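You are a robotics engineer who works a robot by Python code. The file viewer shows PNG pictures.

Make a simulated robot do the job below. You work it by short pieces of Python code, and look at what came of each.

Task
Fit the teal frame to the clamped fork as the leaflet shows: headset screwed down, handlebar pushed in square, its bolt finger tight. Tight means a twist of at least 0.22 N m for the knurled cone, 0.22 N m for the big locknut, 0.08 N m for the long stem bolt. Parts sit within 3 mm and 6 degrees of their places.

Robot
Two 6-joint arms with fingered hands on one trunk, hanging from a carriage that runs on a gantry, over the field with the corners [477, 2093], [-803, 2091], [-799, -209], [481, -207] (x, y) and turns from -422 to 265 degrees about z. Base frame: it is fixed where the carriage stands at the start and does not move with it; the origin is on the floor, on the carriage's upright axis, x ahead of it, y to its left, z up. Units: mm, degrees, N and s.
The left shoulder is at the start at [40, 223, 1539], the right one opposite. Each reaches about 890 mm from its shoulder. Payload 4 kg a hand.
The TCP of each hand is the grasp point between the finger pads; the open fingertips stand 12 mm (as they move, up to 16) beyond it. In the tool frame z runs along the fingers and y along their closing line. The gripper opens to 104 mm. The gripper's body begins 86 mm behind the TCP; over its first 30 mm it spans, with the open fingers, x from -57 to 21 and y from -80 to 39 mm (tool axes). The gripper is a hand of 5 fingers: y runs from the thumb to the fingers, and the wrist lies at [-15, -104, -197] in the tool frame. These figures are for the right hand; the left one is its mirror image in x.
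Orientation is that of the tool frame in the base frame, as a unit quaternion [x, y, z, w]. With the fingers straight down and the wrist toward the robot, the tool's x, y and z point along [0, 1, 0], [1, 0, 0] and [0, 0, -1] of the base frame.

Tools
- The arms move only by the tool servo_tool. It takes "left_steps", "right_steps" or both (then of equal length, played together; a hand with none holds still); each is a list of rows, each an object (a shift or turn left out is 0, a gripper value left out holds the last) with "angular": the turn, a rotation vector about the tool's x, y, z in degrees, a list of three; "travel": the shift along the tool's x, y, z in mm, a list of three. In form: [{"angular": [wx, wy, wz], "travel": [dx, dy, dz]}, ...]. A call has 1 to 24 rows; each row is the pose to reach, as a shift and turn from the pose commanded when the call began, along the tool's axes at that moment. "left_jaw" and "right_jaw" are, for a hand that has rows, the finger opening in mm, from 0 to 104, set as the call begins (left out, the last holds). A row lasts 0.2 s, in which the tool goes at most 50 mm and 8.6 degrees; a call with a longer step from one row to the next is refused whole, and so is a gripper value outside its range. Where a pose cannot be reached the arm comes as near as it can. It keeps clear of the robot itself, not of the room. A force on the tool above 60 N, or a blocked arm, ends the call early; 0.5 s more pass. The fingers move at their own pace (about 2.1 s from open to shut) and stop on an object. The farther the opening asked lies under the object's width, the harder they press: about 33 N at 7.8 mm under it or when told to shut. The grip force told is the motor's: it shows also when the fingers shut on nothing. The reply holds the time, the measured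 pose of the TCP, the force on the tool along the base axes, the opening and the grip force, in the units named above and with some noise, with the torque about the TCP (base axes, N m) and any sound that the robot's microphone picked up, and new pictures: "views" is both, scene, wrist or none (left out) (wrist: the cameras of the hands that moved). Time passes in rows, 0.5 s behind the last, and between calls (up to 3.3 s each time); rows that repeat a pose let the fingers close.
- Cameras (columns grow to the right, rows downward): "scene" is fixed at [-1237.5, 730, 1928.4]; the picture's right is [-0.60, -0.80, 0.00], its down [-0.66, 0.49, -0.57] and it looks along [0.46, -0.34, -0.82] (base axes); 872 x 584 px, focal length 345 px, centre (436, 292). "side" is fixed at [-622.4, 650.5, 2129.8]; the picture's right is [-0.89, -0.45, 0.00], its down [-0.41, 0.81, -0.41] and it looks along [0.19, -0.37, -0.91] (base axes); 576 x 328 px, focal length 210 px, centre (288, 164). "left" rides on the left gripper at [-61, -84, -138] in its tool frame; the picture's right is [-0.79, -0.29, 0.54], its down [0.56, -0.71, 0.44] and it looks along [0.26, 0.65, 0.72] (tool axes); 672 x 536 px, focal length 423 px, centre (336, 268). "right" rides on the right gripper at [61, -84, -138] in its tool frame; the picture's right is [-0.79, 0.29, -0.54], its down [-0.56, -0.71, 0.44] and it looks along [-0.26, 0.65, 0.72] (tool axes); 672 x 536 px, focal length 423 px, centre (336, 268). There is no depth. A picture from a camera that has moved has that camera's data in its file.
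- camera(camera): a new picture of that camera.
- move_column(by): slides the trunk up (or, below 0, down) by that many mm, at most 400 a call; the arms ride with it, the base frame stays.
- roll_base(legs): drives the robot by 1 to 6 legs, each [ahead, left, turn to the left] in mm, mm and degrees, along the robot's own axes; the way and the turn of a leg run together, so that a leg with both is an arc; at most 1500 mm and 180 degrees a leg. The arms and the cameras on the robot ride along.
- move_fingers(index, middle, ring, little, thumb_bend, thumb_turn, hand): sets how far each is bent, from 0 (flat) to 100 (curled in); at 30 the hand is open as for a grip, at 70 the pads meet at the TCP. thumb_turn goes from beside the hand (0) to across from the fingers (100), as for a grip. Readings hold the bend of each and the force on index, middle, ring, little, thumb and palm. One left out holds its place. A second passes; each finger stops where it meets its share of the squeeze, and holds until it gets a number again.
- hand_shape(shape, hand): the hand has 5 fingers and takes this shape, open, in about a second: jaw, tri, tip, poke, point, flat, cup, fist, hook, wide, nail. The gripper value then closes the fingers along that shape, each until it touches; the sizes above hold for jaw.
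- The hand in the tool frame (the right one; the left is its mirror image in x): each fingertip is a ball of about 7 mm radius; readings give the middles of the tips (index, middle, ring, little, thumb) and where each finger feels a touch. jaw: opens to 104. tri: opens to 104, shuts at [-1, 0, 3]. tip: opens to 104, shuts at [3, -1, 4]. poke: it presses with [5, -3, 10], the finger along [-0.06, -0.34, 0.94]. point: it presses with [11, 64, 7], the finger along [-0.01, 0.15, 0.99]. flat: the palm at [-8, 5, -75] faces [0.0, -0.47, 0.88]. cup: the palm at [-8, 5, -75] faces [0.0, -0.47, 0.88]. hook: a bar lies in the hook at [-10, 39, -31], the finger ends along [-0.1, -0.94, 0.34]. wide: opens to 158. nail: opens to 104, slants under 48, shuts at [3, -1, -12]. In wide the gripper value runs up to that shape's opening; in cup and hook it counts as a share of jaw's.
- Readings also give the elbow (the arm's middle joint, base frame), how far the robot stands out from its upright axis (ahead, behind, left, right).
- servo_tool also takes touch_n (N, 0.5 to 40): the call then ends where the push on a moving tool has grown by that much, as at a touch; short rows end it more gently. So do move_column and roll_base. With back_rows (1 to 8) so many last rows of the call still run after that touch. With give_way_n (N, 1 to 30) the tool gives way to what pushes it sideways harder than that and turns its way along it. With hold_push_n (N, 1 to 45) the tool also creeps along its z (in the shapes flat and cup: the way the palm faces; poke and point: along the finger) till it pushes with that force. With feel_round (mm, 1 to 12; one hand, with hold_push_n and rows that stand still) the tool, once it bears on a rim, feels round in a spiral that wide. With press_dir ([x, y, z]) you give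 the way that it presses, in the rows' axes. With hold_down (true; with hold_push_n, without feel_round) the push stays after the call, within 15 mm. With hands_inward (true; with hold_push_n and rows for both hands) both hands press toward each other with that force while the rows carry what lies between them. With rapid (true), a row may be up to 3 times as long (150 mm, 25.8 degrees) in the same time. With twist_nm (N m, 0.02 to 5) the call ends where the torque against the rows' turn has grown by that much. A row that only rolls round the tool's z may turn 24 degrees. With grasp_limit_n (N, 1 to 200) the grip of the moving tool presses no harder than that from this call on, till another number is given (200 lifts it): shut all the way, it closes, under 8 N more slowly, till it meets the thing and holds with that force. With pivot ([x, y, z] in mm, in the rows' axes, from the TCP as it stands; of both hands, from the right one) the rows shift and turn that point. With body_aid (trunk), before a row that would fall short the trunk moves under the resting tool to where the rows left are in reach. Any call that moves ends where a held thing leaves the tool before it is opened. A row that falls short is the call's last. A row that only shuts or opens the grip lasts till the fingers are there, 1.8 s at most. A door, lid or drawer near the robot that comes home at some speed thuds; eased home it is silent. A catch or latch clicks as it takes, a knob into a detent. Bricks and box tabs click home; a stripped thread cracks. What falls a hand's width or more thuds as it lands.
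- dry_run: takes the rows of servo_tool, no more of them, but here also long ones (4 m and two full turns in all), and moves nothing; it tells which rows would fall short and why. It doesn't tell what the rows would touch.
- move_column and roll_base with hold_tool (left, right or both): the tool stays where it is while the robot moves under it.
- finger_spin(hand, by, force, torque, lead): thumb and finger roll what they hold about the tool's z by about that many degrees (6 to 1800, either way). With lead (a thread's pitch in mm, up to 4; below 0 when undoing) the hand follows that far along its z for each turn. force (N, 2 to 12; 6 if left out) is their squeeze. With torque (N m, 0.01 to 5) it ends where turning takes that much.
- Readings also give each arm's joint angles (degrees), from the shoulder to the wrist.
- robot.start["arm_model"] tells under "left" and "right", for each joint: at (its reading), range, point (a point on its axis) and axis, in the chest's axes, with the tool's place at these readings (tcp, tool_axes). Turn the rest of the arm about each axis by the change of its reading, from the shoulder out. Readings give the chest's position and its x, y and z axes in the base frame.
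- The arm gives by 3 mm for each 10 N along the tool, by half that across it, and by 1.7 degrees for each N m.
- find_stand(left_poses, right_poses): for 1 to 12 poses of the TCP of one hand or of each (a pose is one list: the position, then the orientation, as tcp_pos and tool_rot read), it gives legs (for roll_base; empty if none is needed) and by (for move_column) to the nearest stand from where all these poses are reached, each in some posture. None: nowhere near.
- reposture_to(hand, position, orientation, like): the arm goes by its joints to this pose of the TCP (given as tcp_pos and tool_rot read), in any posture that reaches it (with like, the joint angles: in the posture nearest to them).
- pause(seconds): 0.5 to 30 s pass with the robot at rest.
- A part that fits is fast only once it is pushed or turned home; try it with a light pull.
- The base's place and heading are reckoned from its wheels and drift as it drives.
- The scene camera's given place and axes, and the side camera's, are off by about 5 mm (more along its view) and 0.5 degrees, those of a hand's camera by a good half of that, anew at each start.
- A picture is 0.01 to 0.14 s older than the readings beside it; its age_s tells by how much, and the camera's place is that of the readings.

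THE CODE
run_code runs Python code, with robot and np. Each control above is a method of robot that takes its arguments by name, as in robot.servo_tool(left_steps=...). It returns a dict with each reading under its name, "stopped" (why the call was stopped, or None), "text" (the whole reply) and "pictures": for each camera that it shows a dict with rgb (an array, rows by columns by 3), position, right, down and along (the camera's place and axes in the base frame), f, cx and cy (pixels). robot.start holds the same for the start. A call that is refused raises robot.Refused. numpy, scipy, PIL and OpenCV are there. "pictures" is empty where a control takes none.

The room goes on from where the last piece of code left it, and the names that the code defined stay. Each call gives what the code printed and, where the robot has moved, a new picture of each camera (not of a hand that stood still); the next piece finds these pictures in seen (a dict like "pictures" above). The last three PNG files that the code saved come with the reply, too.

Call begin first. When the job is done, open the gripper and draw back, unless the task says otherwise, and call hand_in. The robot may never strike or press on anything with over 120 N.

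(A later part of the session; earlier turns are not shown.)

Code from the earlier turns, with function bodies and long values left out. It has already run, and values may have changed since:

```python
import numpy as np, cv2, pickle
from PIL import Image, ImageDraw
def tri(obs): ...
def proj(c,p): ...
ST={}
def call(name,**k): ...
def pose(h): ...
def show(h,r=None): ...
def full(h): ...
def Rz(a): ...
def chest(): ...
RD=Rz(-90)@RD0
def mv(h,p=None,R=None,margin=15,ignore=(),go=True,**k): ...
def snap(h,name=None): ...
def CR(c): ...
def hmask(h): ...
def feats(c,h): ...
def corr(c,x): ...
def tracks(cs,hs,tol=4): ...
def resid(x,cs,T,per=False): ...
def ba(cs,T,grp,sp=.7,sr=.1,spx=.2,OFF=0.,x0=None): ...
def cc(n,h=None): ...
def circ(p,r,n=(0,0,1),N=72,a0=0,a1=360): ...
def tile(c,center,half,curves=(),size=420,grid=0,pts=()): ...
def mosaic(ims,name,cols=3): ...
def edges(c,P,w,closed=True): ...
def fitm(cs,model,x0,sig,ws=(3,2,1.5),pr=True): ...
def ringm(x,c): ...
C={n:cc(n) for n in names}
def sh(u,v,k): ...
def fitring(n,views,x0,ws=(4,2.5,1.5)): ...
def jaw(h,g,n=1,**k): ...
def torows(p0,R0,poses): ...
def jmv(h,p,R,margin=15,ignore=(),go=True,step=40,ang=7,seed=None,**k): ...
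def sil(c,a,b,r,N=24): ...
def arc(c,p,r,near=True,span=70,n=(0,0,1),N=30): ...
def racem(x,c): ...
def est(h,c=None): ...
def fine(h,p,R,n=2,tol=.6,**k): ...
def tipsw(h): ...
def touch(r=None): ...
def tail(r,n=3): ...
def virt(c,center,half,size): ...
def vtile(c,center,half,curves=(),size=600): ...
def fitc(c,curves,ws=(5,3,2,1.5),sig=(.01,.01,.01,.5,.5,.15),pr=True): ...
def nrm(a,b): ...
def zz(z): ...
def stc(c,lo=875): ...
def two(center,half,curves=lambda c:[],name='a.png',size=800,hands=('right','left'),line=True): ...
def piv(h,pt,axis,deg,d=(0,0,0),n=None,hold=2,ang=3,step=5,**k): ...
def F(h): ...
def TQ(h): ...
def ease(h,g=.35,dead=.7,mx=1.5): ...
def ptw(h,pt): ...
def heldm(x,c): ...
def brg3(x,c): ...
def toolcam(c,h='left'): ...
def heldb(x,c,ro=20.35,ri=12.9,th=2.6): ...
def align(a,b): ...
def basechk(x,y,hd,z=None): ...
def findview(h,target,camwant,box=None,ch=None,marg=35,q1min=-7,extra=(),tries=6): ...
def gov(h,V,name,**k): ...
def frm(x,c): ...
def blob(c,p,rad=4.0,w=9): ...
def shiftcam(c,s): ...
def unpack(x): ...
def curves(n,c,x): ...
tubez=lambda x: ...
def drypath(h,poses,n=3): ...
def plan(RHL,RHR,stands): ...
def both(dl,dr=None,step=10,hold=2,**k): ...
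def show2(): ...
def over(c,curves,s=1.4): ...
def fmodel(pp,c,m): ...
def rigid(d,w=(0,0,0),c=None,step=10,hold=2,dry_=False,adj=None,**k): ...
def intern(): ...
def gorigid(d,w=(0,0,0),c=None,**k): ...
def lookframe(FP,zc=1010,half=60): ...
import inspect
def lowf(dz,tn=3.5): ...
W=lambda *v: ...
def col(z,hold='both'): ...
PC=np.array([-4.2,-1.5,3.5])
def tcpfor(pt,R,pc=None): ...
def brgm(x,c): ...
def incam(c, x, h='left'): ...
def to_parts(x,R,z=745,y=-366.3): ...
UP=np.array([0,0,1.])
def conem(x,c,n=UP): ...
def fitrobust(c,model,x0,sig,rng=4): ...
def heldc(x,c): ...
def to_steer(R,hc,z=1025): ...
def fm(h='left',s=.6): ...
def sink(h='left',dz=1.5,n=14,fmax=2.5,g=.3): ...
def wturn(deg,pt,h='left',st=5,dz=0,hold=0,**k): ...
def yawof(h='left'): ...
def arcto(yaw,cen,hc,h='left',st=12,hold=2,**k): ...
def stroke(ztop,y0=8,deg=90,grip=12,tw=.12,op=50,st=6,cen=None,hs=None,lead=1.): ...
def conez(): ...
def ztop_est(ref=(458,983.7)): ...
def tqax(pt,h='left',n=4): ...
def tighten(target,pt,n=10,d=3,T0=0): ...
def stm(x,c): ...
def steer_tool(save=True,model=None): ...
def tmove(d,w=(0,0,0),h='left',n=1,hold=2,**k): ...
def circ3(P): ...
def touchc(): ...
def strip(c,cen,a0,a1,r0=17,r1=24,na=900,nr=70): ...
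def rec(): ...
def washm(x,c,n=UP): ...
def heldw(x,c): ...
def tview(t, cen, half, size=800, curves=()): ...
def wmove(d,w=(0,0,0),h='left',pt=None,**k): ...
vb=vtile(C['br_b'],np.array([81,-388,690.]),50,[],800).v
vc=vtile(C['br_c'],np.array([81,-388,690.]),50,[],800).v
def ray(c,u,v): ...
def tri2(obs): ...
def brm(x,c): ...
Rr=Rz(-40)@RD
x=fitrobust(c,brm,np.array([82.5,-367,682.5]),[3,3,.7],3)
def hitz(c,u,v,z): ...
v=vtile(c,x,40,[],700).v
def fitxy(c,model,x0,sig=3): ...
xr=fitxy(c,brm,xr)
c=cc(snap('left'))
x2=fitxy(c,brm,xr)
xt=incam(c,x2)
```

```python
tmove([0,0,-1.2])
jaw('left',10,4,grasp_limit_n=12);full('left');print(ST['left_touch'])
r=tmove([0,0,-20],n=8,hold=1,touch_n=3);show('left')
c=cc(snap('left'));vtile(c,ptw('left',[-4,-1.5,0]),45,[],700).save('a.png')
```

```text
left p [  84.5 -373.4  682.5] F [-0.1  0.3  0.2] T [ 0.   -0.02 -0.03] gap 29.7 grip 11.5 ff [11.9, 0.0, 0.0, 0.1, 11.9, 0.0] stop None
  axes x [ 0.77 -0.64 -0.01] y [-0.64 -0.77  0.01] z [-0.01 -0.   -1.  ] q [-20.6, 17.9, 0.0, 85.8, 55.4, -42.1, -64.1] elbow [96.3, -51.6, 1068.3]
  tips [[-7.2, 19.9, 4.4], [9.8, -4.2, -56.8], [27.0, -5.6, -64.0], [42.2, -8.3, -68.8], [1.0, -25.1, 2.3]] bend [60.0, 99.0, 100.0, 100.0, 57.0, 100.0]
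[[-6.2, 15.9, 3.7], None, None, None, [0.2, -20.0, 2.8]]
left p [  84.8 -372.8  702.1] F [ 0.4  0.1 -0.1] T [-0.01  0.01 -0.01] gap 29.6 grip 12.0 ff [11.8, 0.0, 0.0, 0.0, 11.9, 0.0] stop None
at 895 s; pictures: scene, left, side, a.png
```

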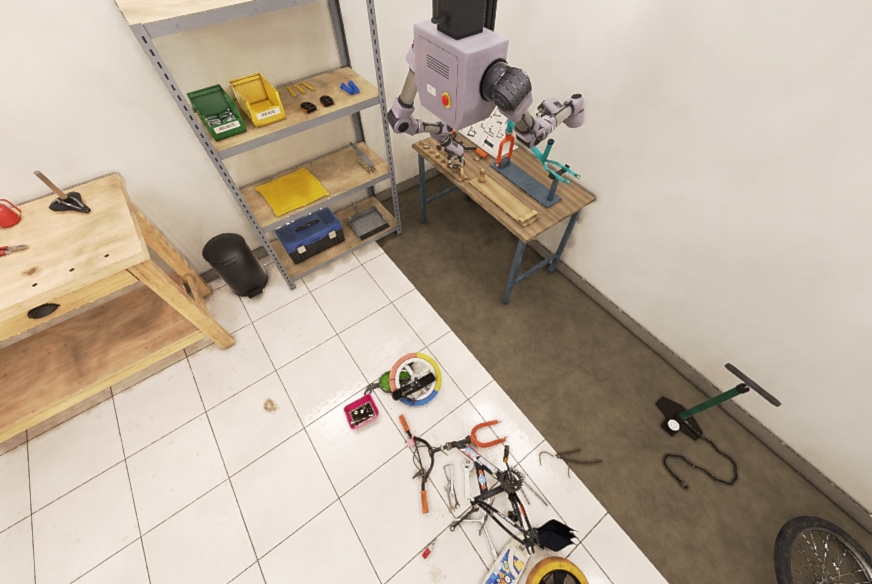

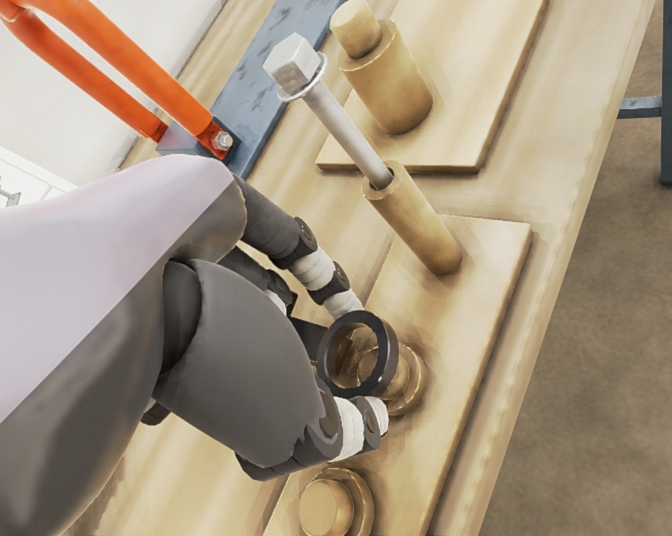

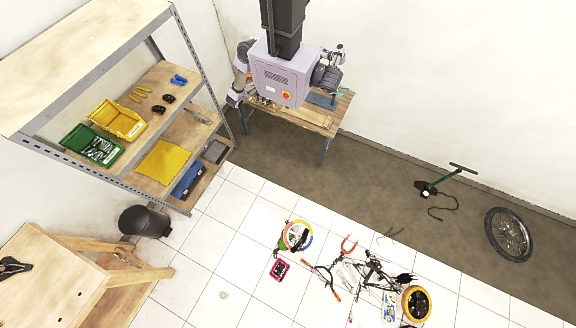

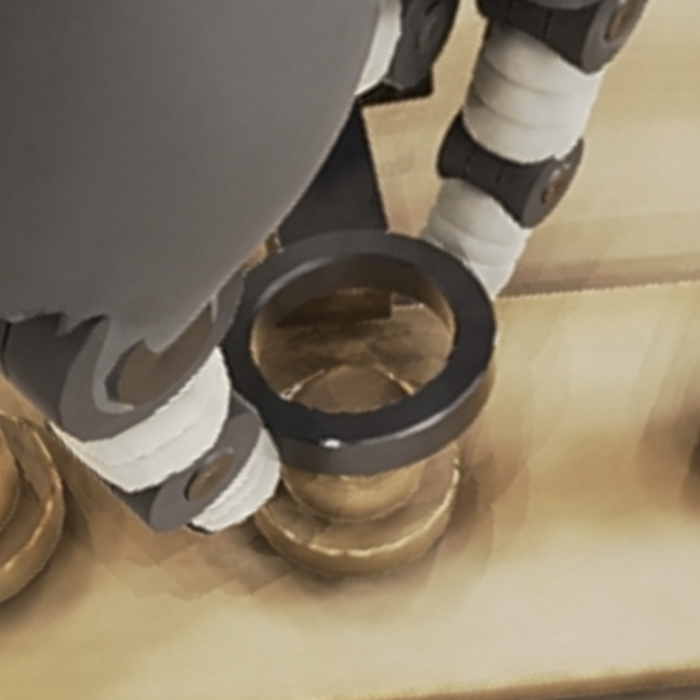

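```python
def heldr(x,c):
    n=-nrm(x[3],x[4]);t=x[:3];b=t-n*6
    return [arc(c,t,18.2,False,70,n=n),arc(c,t,13.2,True,80,n=n),arc(c,b,13.2,False,50,n=n),arc(c,b,18.2,True,45,n=n),arc(c,t,18.2,True,45,n=n)]
def brpose(x0,show_=True):
    c=cc(snap('left'));t=toolcam(c);x=fitm([t],heldr,np.array(x0),[2,2,.5,8,8],(4,3,2,1.5))
    if show_: im,d,s=tview(t,x[:3],30,700,[]);
    return x,t
xb1,t=brpose([-3,-2,.3,0,0])
wmove([25,0,25],n=4,touch_n=3)
mv('left',np.array([150,-385,780.]),Rz(-30)@RD)
xb2,t=brpose(xb1)
im=Image.fromarray(t['rgb']).resize((672*4,536*4),Image.BICUBIC);d=ImageDraw.Draw(im)
for cv in heldr(xb2,t):
    uv=np.array(proj(t,cv));uv=uv if uv.shape[-1]==2 else uv.T
    for u,v in uv*4+1.5:d.ellipse([u-1,v-1,u+1,v+1],fill=(255,0,0))
im.crop((1050,1050,1750,1750)).save('a.png')
```

```text
fit [-3.99 -1.89 -2.72 -7.42 -1.82] res 0.23 146
fit [-4.24 -1.84 -2.67 -7.88 -2.04] res 0.17 149
at 898 s; pictures: scene, left, side, a.png
```

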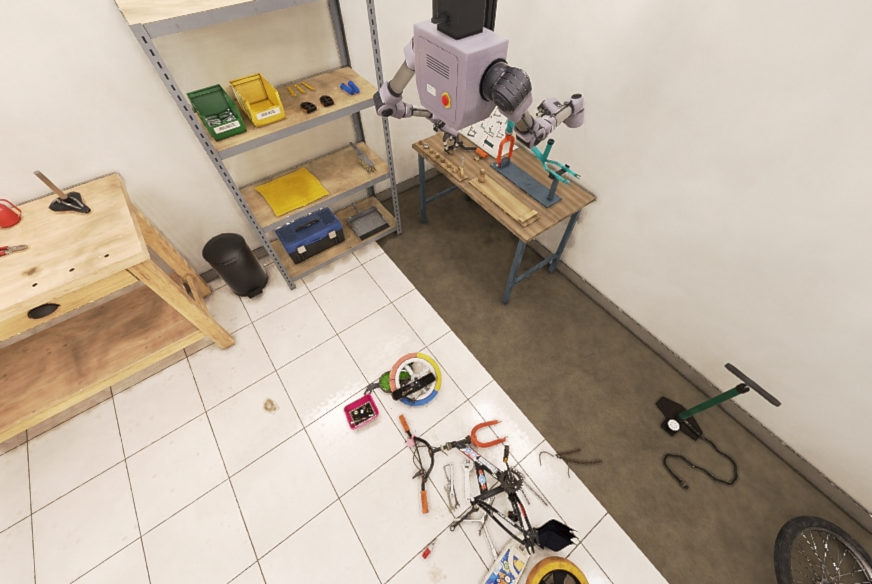

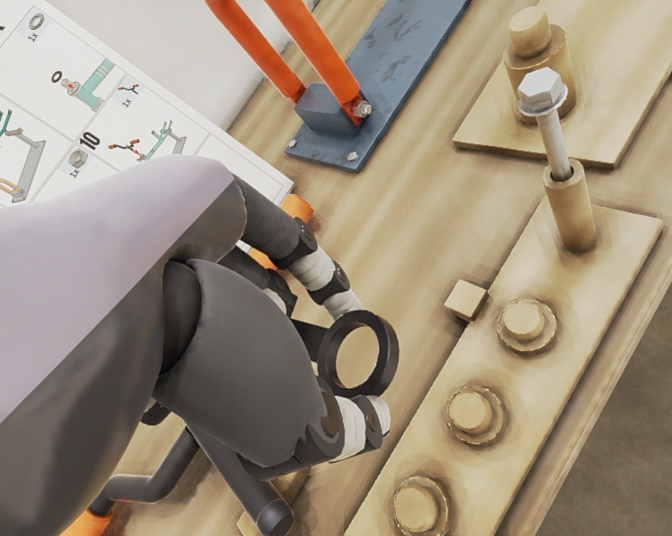

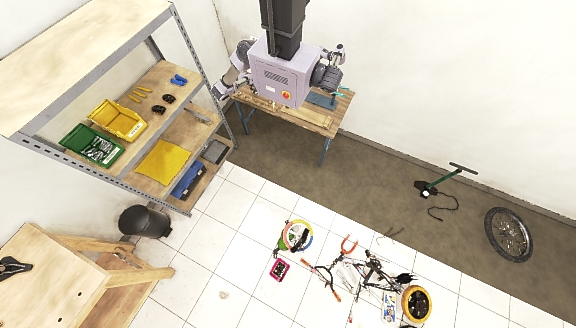

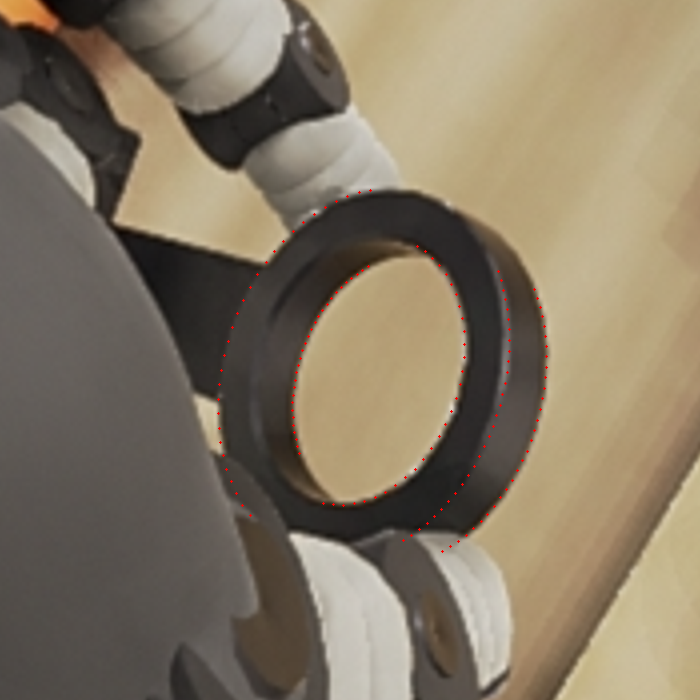

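```python
def levelR(yaw,x):
    R0=Rz(yaw)@RD;n=R0@(-nrm(x[3],x[4]));return align(n,UP)@R0
Rl=levelR(-22,xb2);print(Rl@(-nrm(xb2[3],xb2[4])))
HR=xb2[:3].copy()
jmv('left',np.array([190,-490,880.]),Rz(0)@RD)
jmv('left',np.array([120,-580,1055.]),Rz(0)@RD)
xb3,t=brpose(xb2);Rl=levelR(-22,xb3);HR=xb3[:3].copy()
mv('left',tcpfor(zz(1045),Rl,HR),Rl)
fine('left',tcpfor(zz(1020),Rl,HR),Rl);show2()
cs=two(zz(1005),40)
```

```text
[-0.  0.  1.]
fit [ -3.77  -1.56  -2.32 -11.08  -2.56] res 0.2 149
mv left [ -35. -637. 1044.] q [ 17. -16.   0. 112.  -9. -88. -30.] ikerr 0.0 {'fork': (33, 0)} left hand would fall short: row 5 (row 5: the arm would meet the robot's body; short by 22.0 mm and 4.0 degrees; another posture of the arm reaches the last pose; with body_aid the robot looks for a place from which the rows are in reach)
Traceback (most recent call last):
  File "code156", line 8, in <module>
    mv('left',tcpfor(zz(1045),Rl,HR),Rl)
    ~~^^^^^^^^^^^^^^^^^^^^^^^^^^^^^^^^^^
RuntimeError: move not made
at 901 s; pictures: scene, left, side
```

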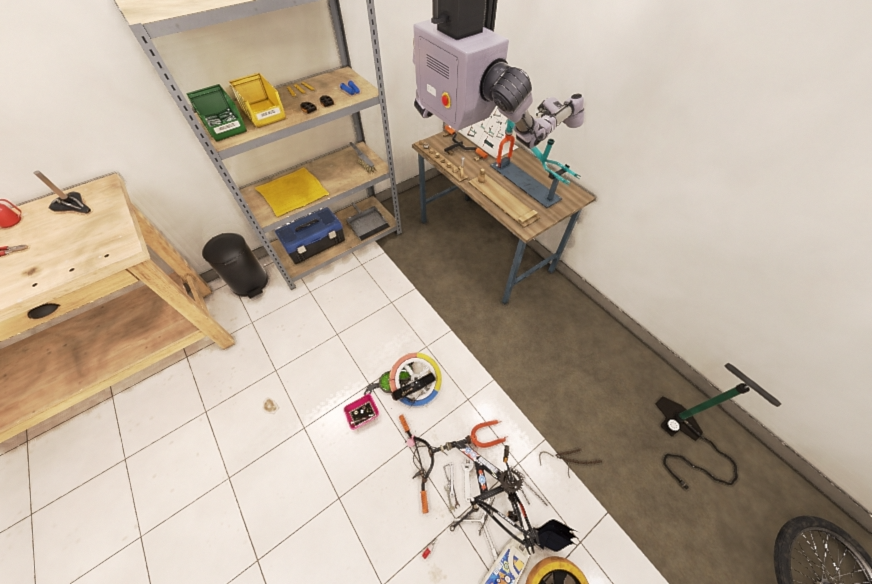

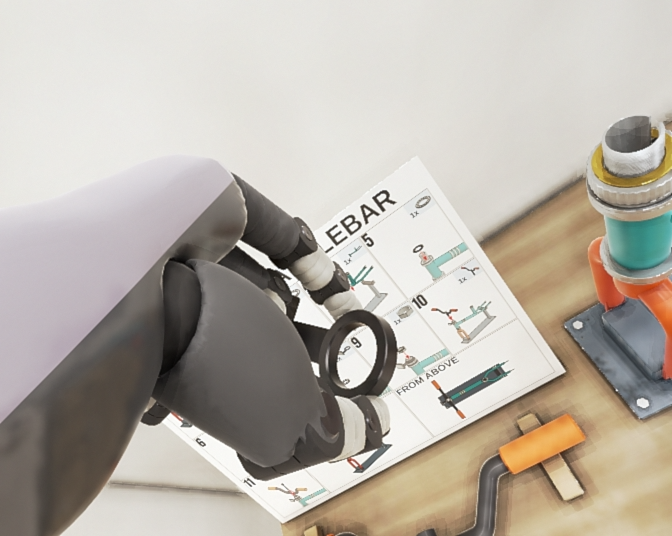

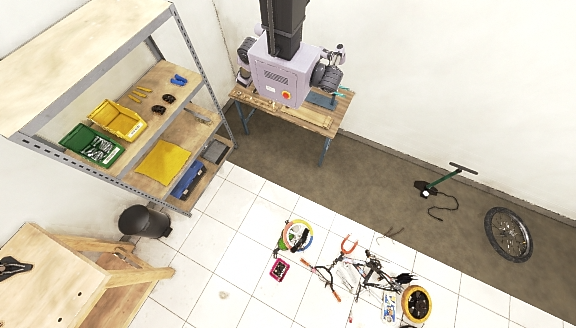

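```python
jaw('left',10,2,grasp_limit_n=15)
xb3,t=brpose(xb3);Rl=levelR(-46,xb3);HR=xb3[:3].copy()
mv('left',tcpfor(zz(1045),Rl,HR),Rl,step=20,ang=4)
xb3,t=brpose(xb3);Rl=levelR(-46,xb3);HR=xb3[:3].copy()
fine('left',tcpfor(zz(1018),Rl,HR),Rl);show2()
cs=two(zz(1005),40)
```

```text
fit [ -3.15  -1.42  -2.27 -11.    -3.04] res 0.01 150
mv left [ -37. -637. 1043.] q [ 19.  -5.   0. 113.  16. -96. -43.] ikerr 0.0 {'fork': (31, 0)} 
fit [ -3.38  -1.34  -2.14 -12.3   -3.07] res 0.04 147
fine err [ 0.35 -0.24  0.98] [ 0.2  -0.12 -0.21]
L [ -36.6 -636.6 1018.5] [-0.3  0.6 -0.2] [-0.02  0.02  0.01] [14.8  0.  14.8] | R [-159.9 -683.3 1006.2] [-0.8 -0.8  0.1] [-0.02 -0.02  0.04] [0.1 0.1 0. ]
right dir [-0.09 -1.    0.  ] dist 274.0
right dir [-1.    0.05  0.  ] dist 178.0
at 906 s; pictures: scene, left, side, a.png
```

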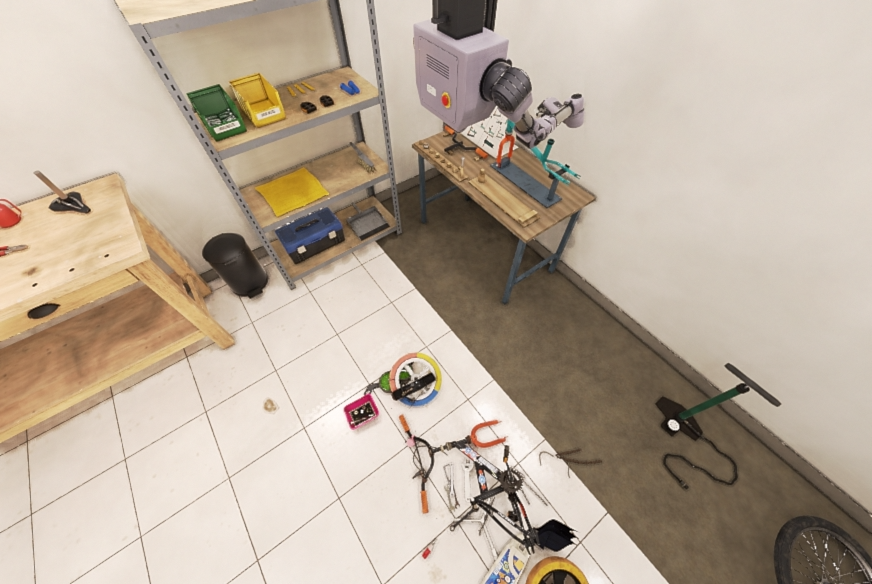

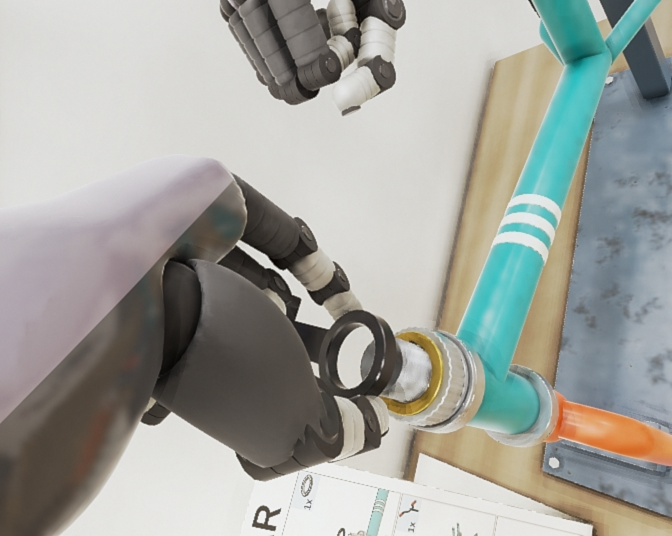

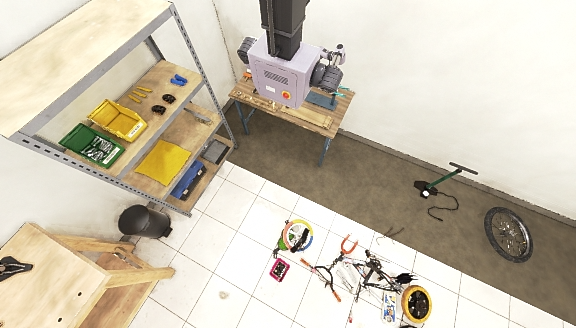

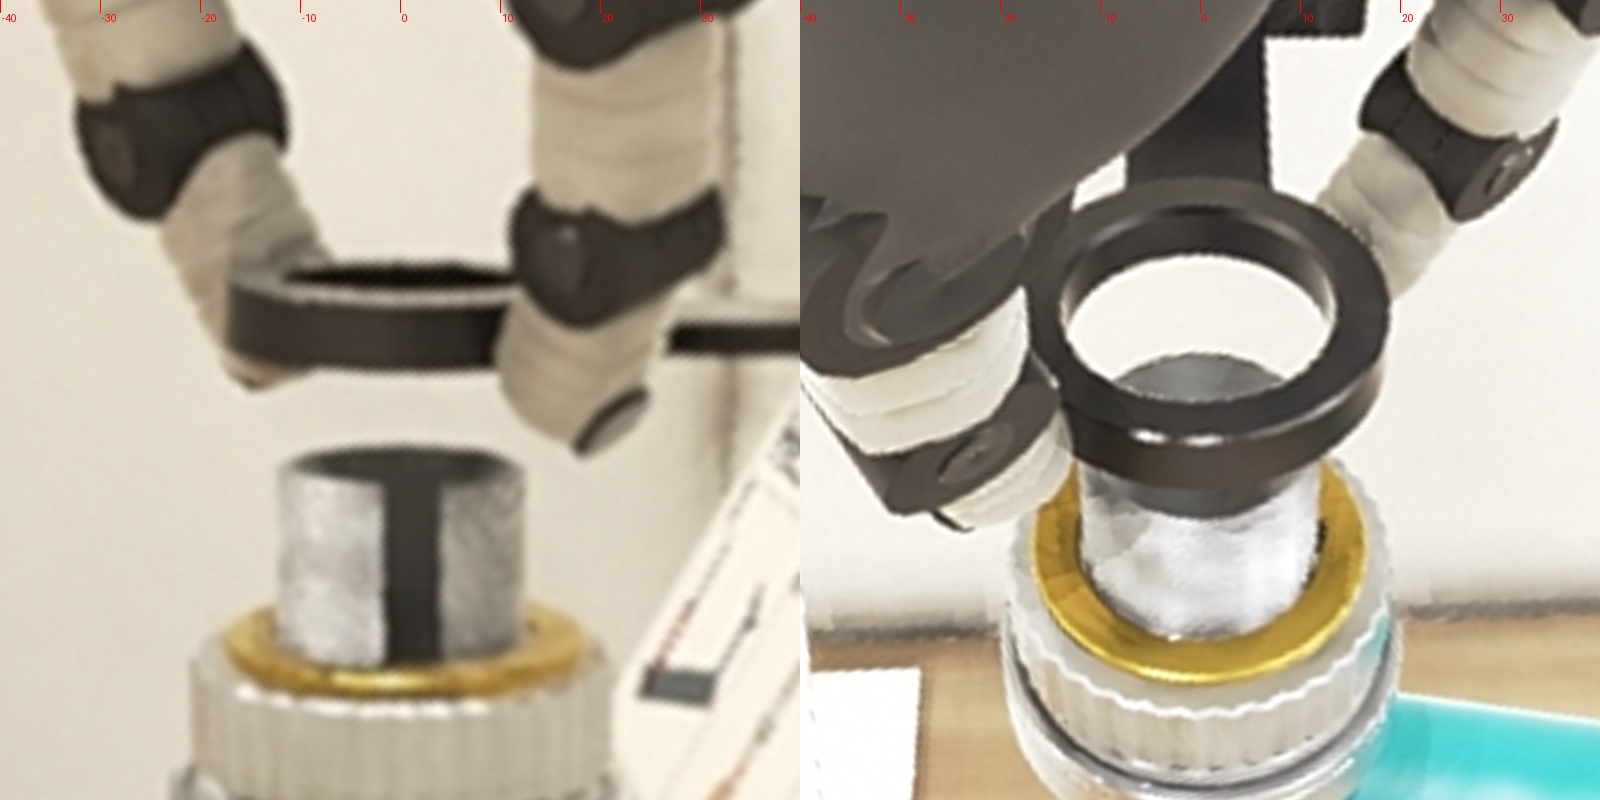

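```python
wmove([0,.7,-9],n=4)
cs=two(zz(1000),40,name='b.png')
r=wmove([0,0,-22],n=20,hold=1,touch_n=2);show('left')
cs=two(zz(990),40)
```

```text
right dir [-0.09 -1.    0.  ] dist 275.0
right dir [-1.    0.05  0.  ] dist 176.0
STOP stopped in row 9 (left hand): the force on the tool changed by as much as was asked; the commanded pose now li
left p [ -36.3 -637.6  999.2] F [-0.1  0.3  0. ] T [0.01 0.01 0.03] gap 29.6 grip 15.1 ff [14.5, 0.0, 0.1, 0.0, 15.0, 0.1] stop stopped in row 9 (left hand): the force on the tool changed by as much as was asked; the commanded pose now lies on the row's line, as far along as the tool got
right dir [-0.09 -1.    0.  ] dist 277.0
right dir [-1.    0.05  0.  ] dist 177.0
at 909 s; pictures: scene, left, side, b.png, a.png
```

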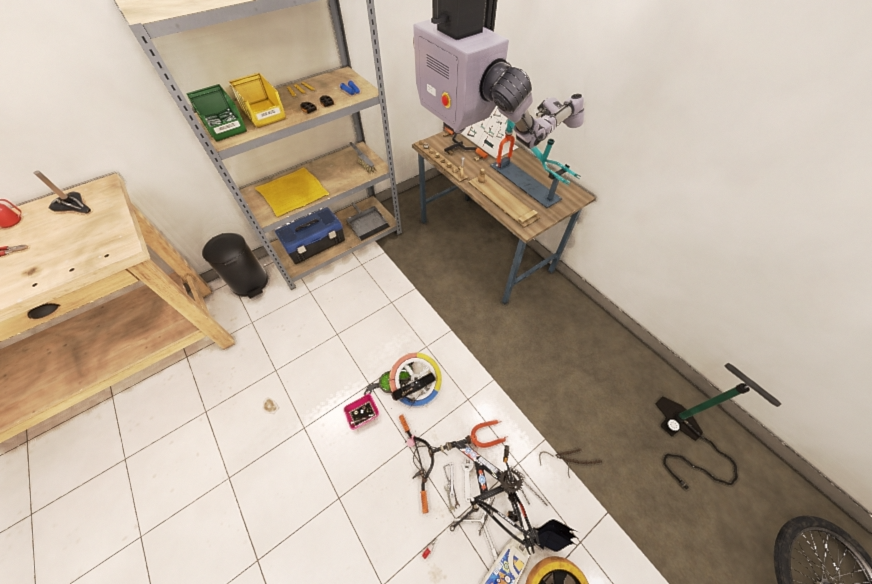

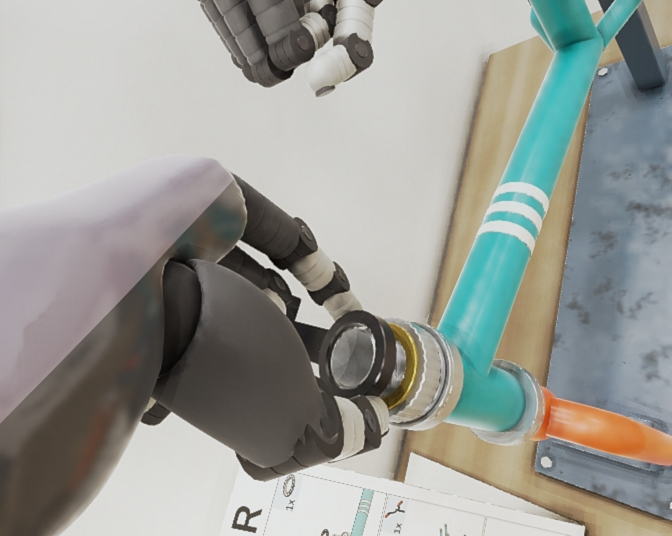

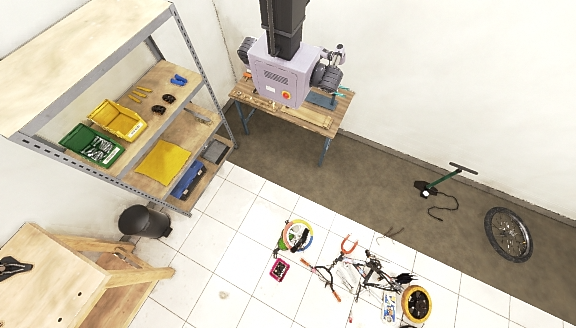

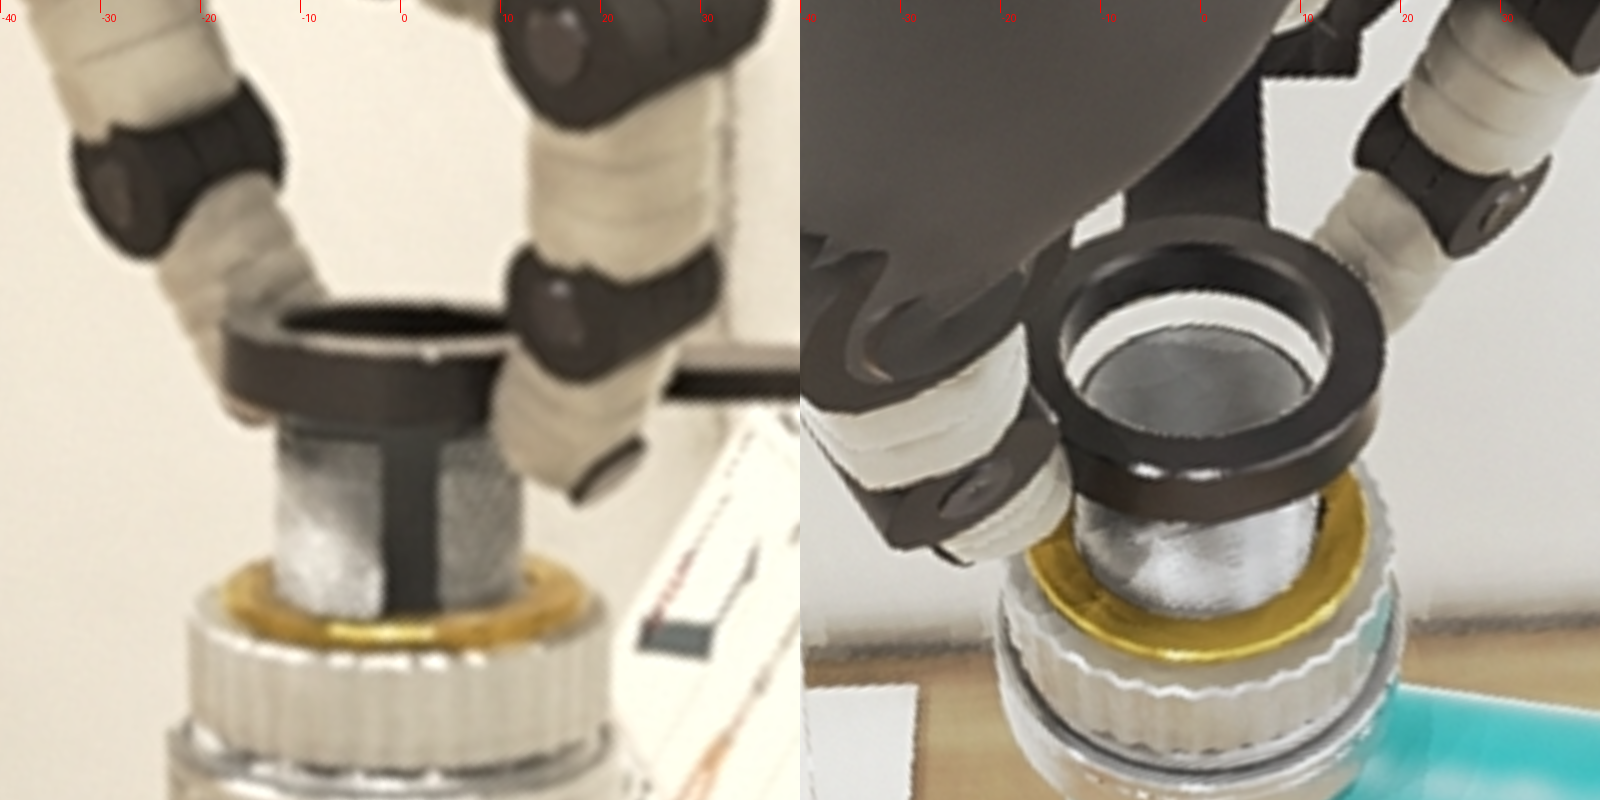

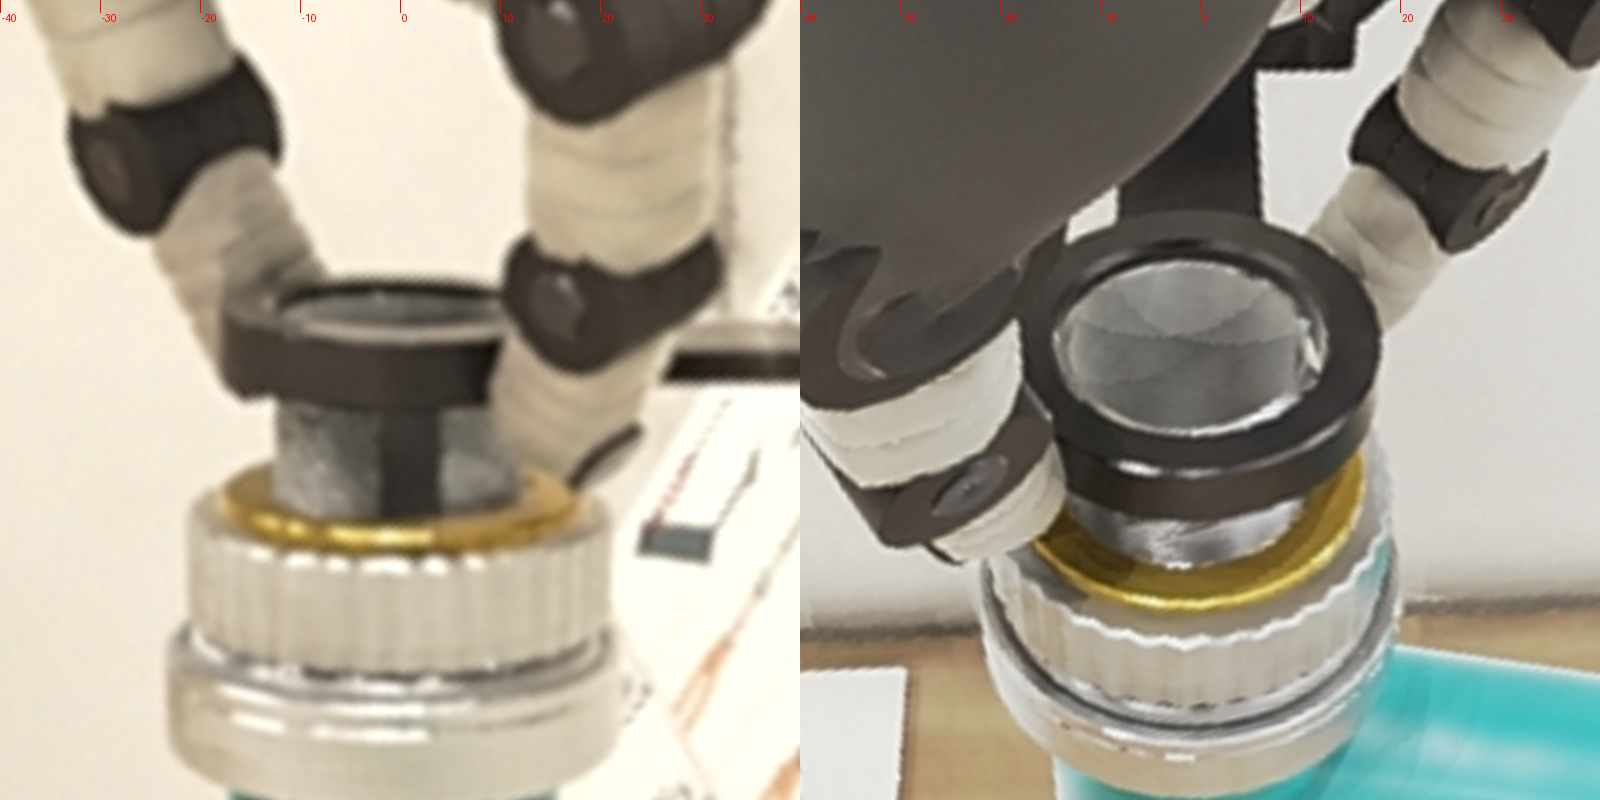

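```python
def sink2(dz=1.5,n=14,fmax=2.5,g=.25,h='left'):
    f=fm(h)
    for i in range(n):
        d=np.clip(f[:2]*g,-.7,.7)*(np.abs(f[:2])>.5)
        r=wmove([d[0],d[1],-dz],hold=4,h=h);f=np.array(ST[h+'_mean force']);print(f,pose(h)[0],TQ(h),r.get('heard',''),r['stopped'] or '')
        if f[2]>fmax:break
    return f
sink2(1.5,12,2.5)
cs=two(zz(990),40)
```

```text
[-0.29  0.76  0.18] [ -36.6 -636.9  999.1] [ 0.02  0.04 -0.02]  
[-0.09  0.36  0.15] [ -37.  -638.3  996.8] [ 0.02  0.01 -0.01]  
[-0.22  0.26 -0.21] [ -36.6 -636.7  995.2] [ 0.    0.   -0.01]  
[ 0.1   0.1  -0.27] [ -36.  -636.9  993.1] [-0.02  0.02  0.01]  
[ 0.04 -0.38 -0.15] [ -37.3 -637.6  992.5] [ 0.   -0.02  0.02]  
[ 0.12  0.28 -0.02] [ -37.3 -636.8  991.4] [-0.01  0.01  0.  ]  
[-0.06  0.62  2.89] [ -37.4 -637.1  991.1] [0.03 0.05 0.01]  
right dir [-0.09 -1.    0.  ] dist 277.0
right dir [-1.    0.05  0.  ] dist 170.0
at 918 s; pictures: scene, left, side, a.png
```

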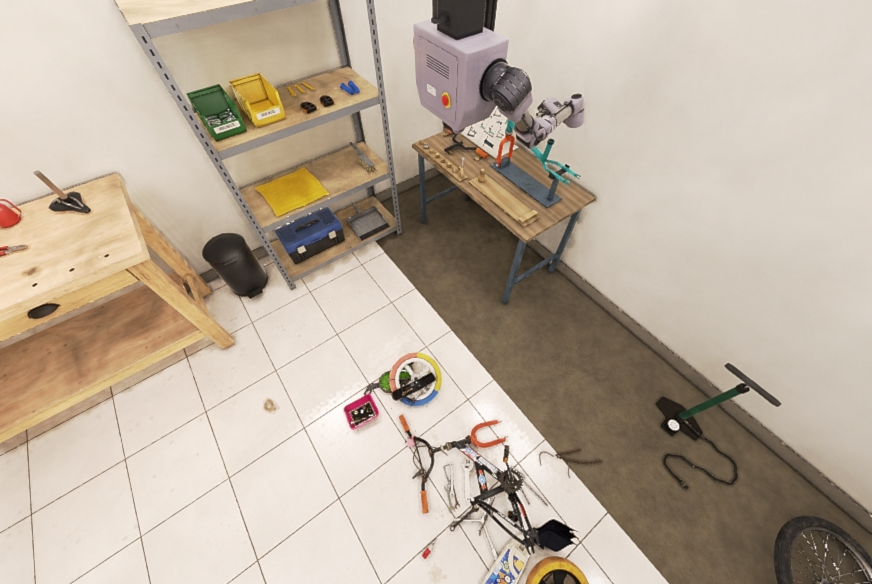

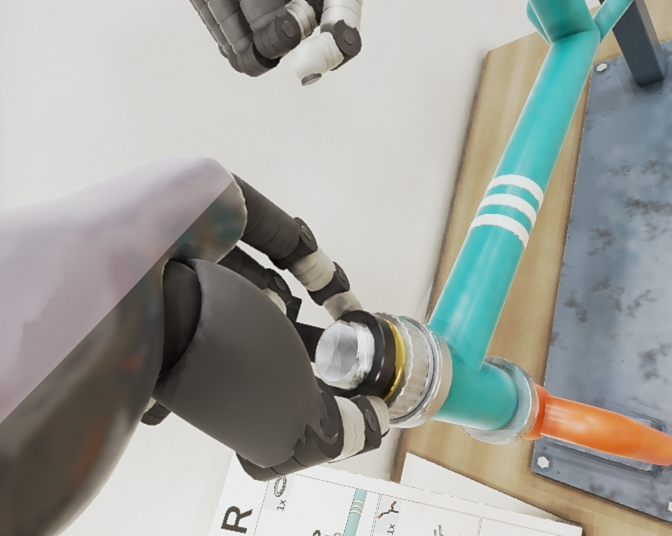

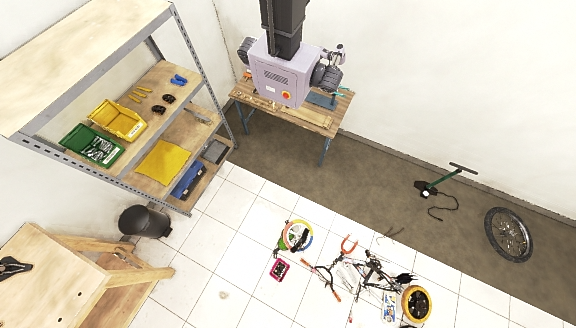

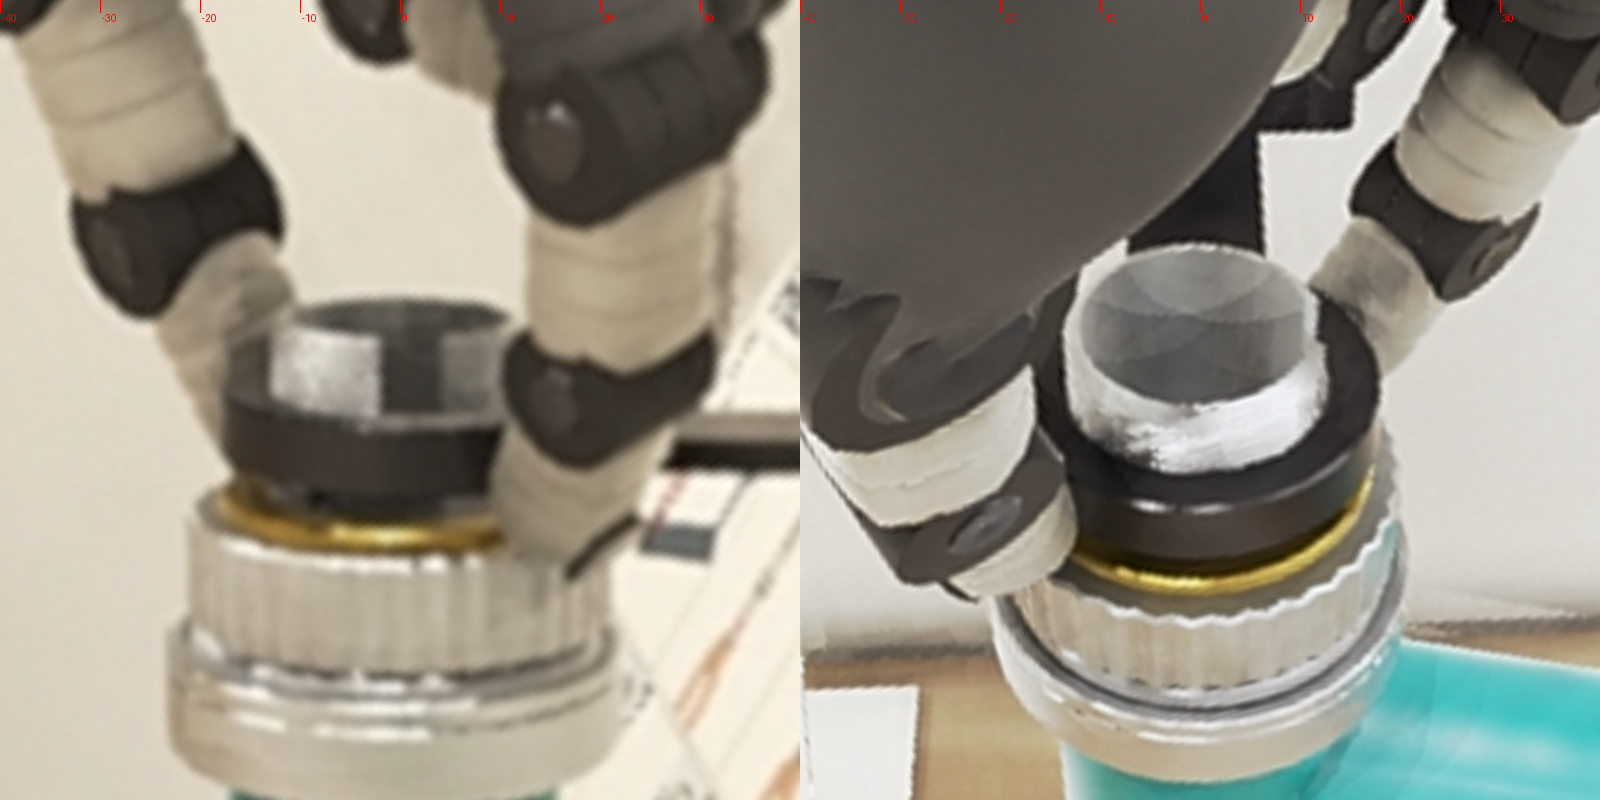

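```python
wmove([0,0,.8])
r=wmove([0,0,0],[0,0,10],pt=HR,n=5);show('left')
r=jaw('left',54,3);tail(r)
r=wmove([0,0,40],n=8,touch_n=2.5)
cs=two(zz(990),70)
```

```text
left p [ -36.9 -637.1  991.1] F [-1.2  1.3  1.5] T [-0.01  0.02  0.01] gap 28.1 grip 14.9 ff [16.0, 0.0, 0.1, 0.0, 14.9, 0.1] stop None
right dir [-0.09 -1.    0.  ] dist 277.0
right dir [-0.99 -0.13  0.  ] dist 200.0
at 924 s; pictures: scene, left, side, a.png
```

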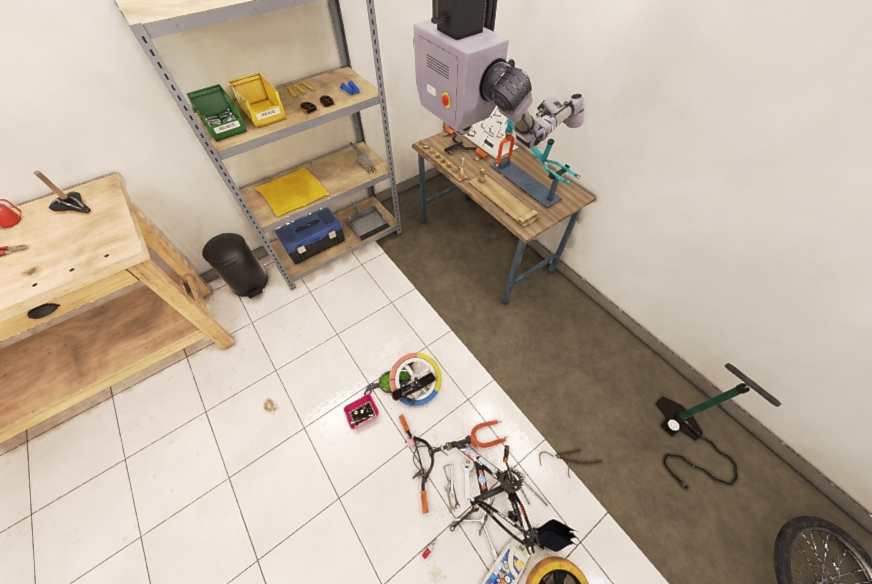

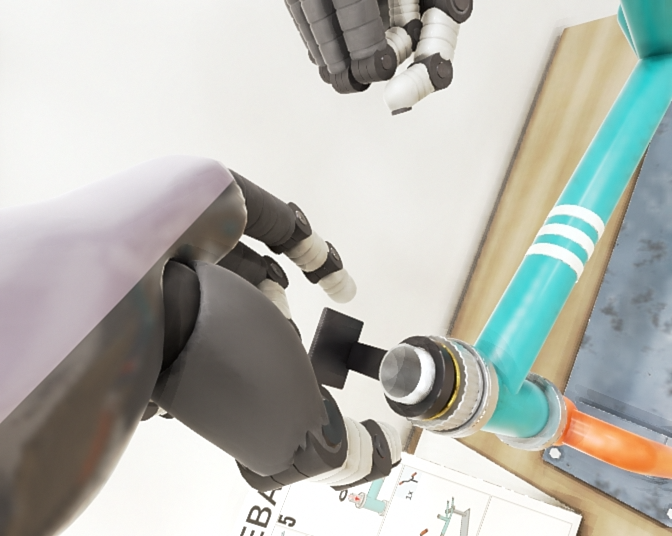

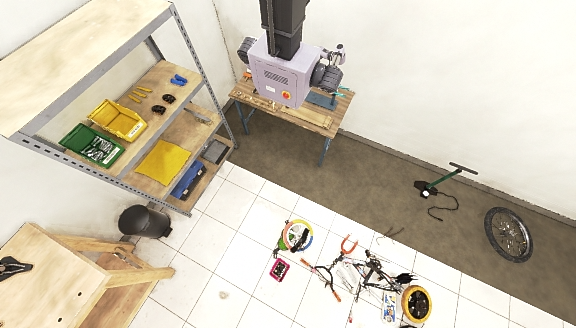

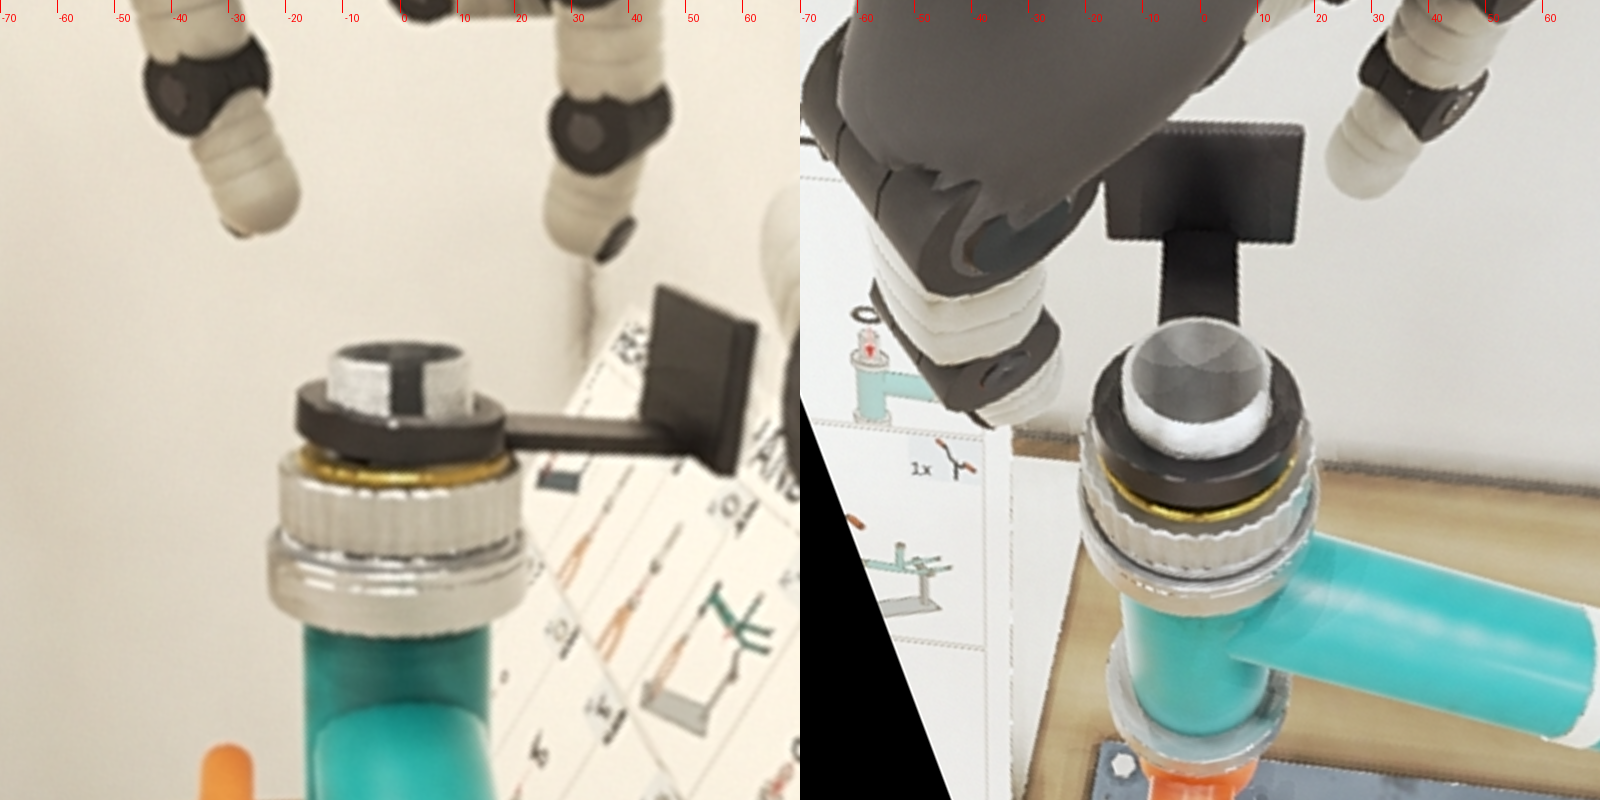

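```python
HS2=np.array([-3.6,-2.0,0.])
wmove([0,0,10],n=2)
p,R=pose('left');Rg=Rz(-95)@RD
mv('left',zz(1040)-Rz(-45)@RD@HS2,Rz(-45)@RD,ignore=('fork','head'))
arcto(-95,zz(1035),HS2,st=8)
jaw('left',50,1)
fine('left',zz(1005)-Rg@HS2,Rg)
x,xt=steer_tool(model=lambda x,c:stm(x,c)[:2]);print(x,xt,ptw('left',HS2))
cs=two(zz(990),50)
```

```text
mv left [ -37. -637. 1040.] q [  23.   -0.    0.  107.   25. -101.  -33.] ikerr 0.0 {'fork': (35, 4)} 
fine err [ 0.46 -1.06 -1.7 ] [0.09 0.18 0.19]
best [ -39.59 -634.53  997.05] (0.12, 62)
[ -39.59 -634.53  997.05] [-4.08 -0.15  6.2 ] [ -38.61 -633.68 1003.29]
right dir [-0.09 -1.    0.  ] dist 277.0
right dir [-0.48  0.88  0.  ] dist 181.0
at 930 s; pictures: scene, left, side, b.png, a.png
```

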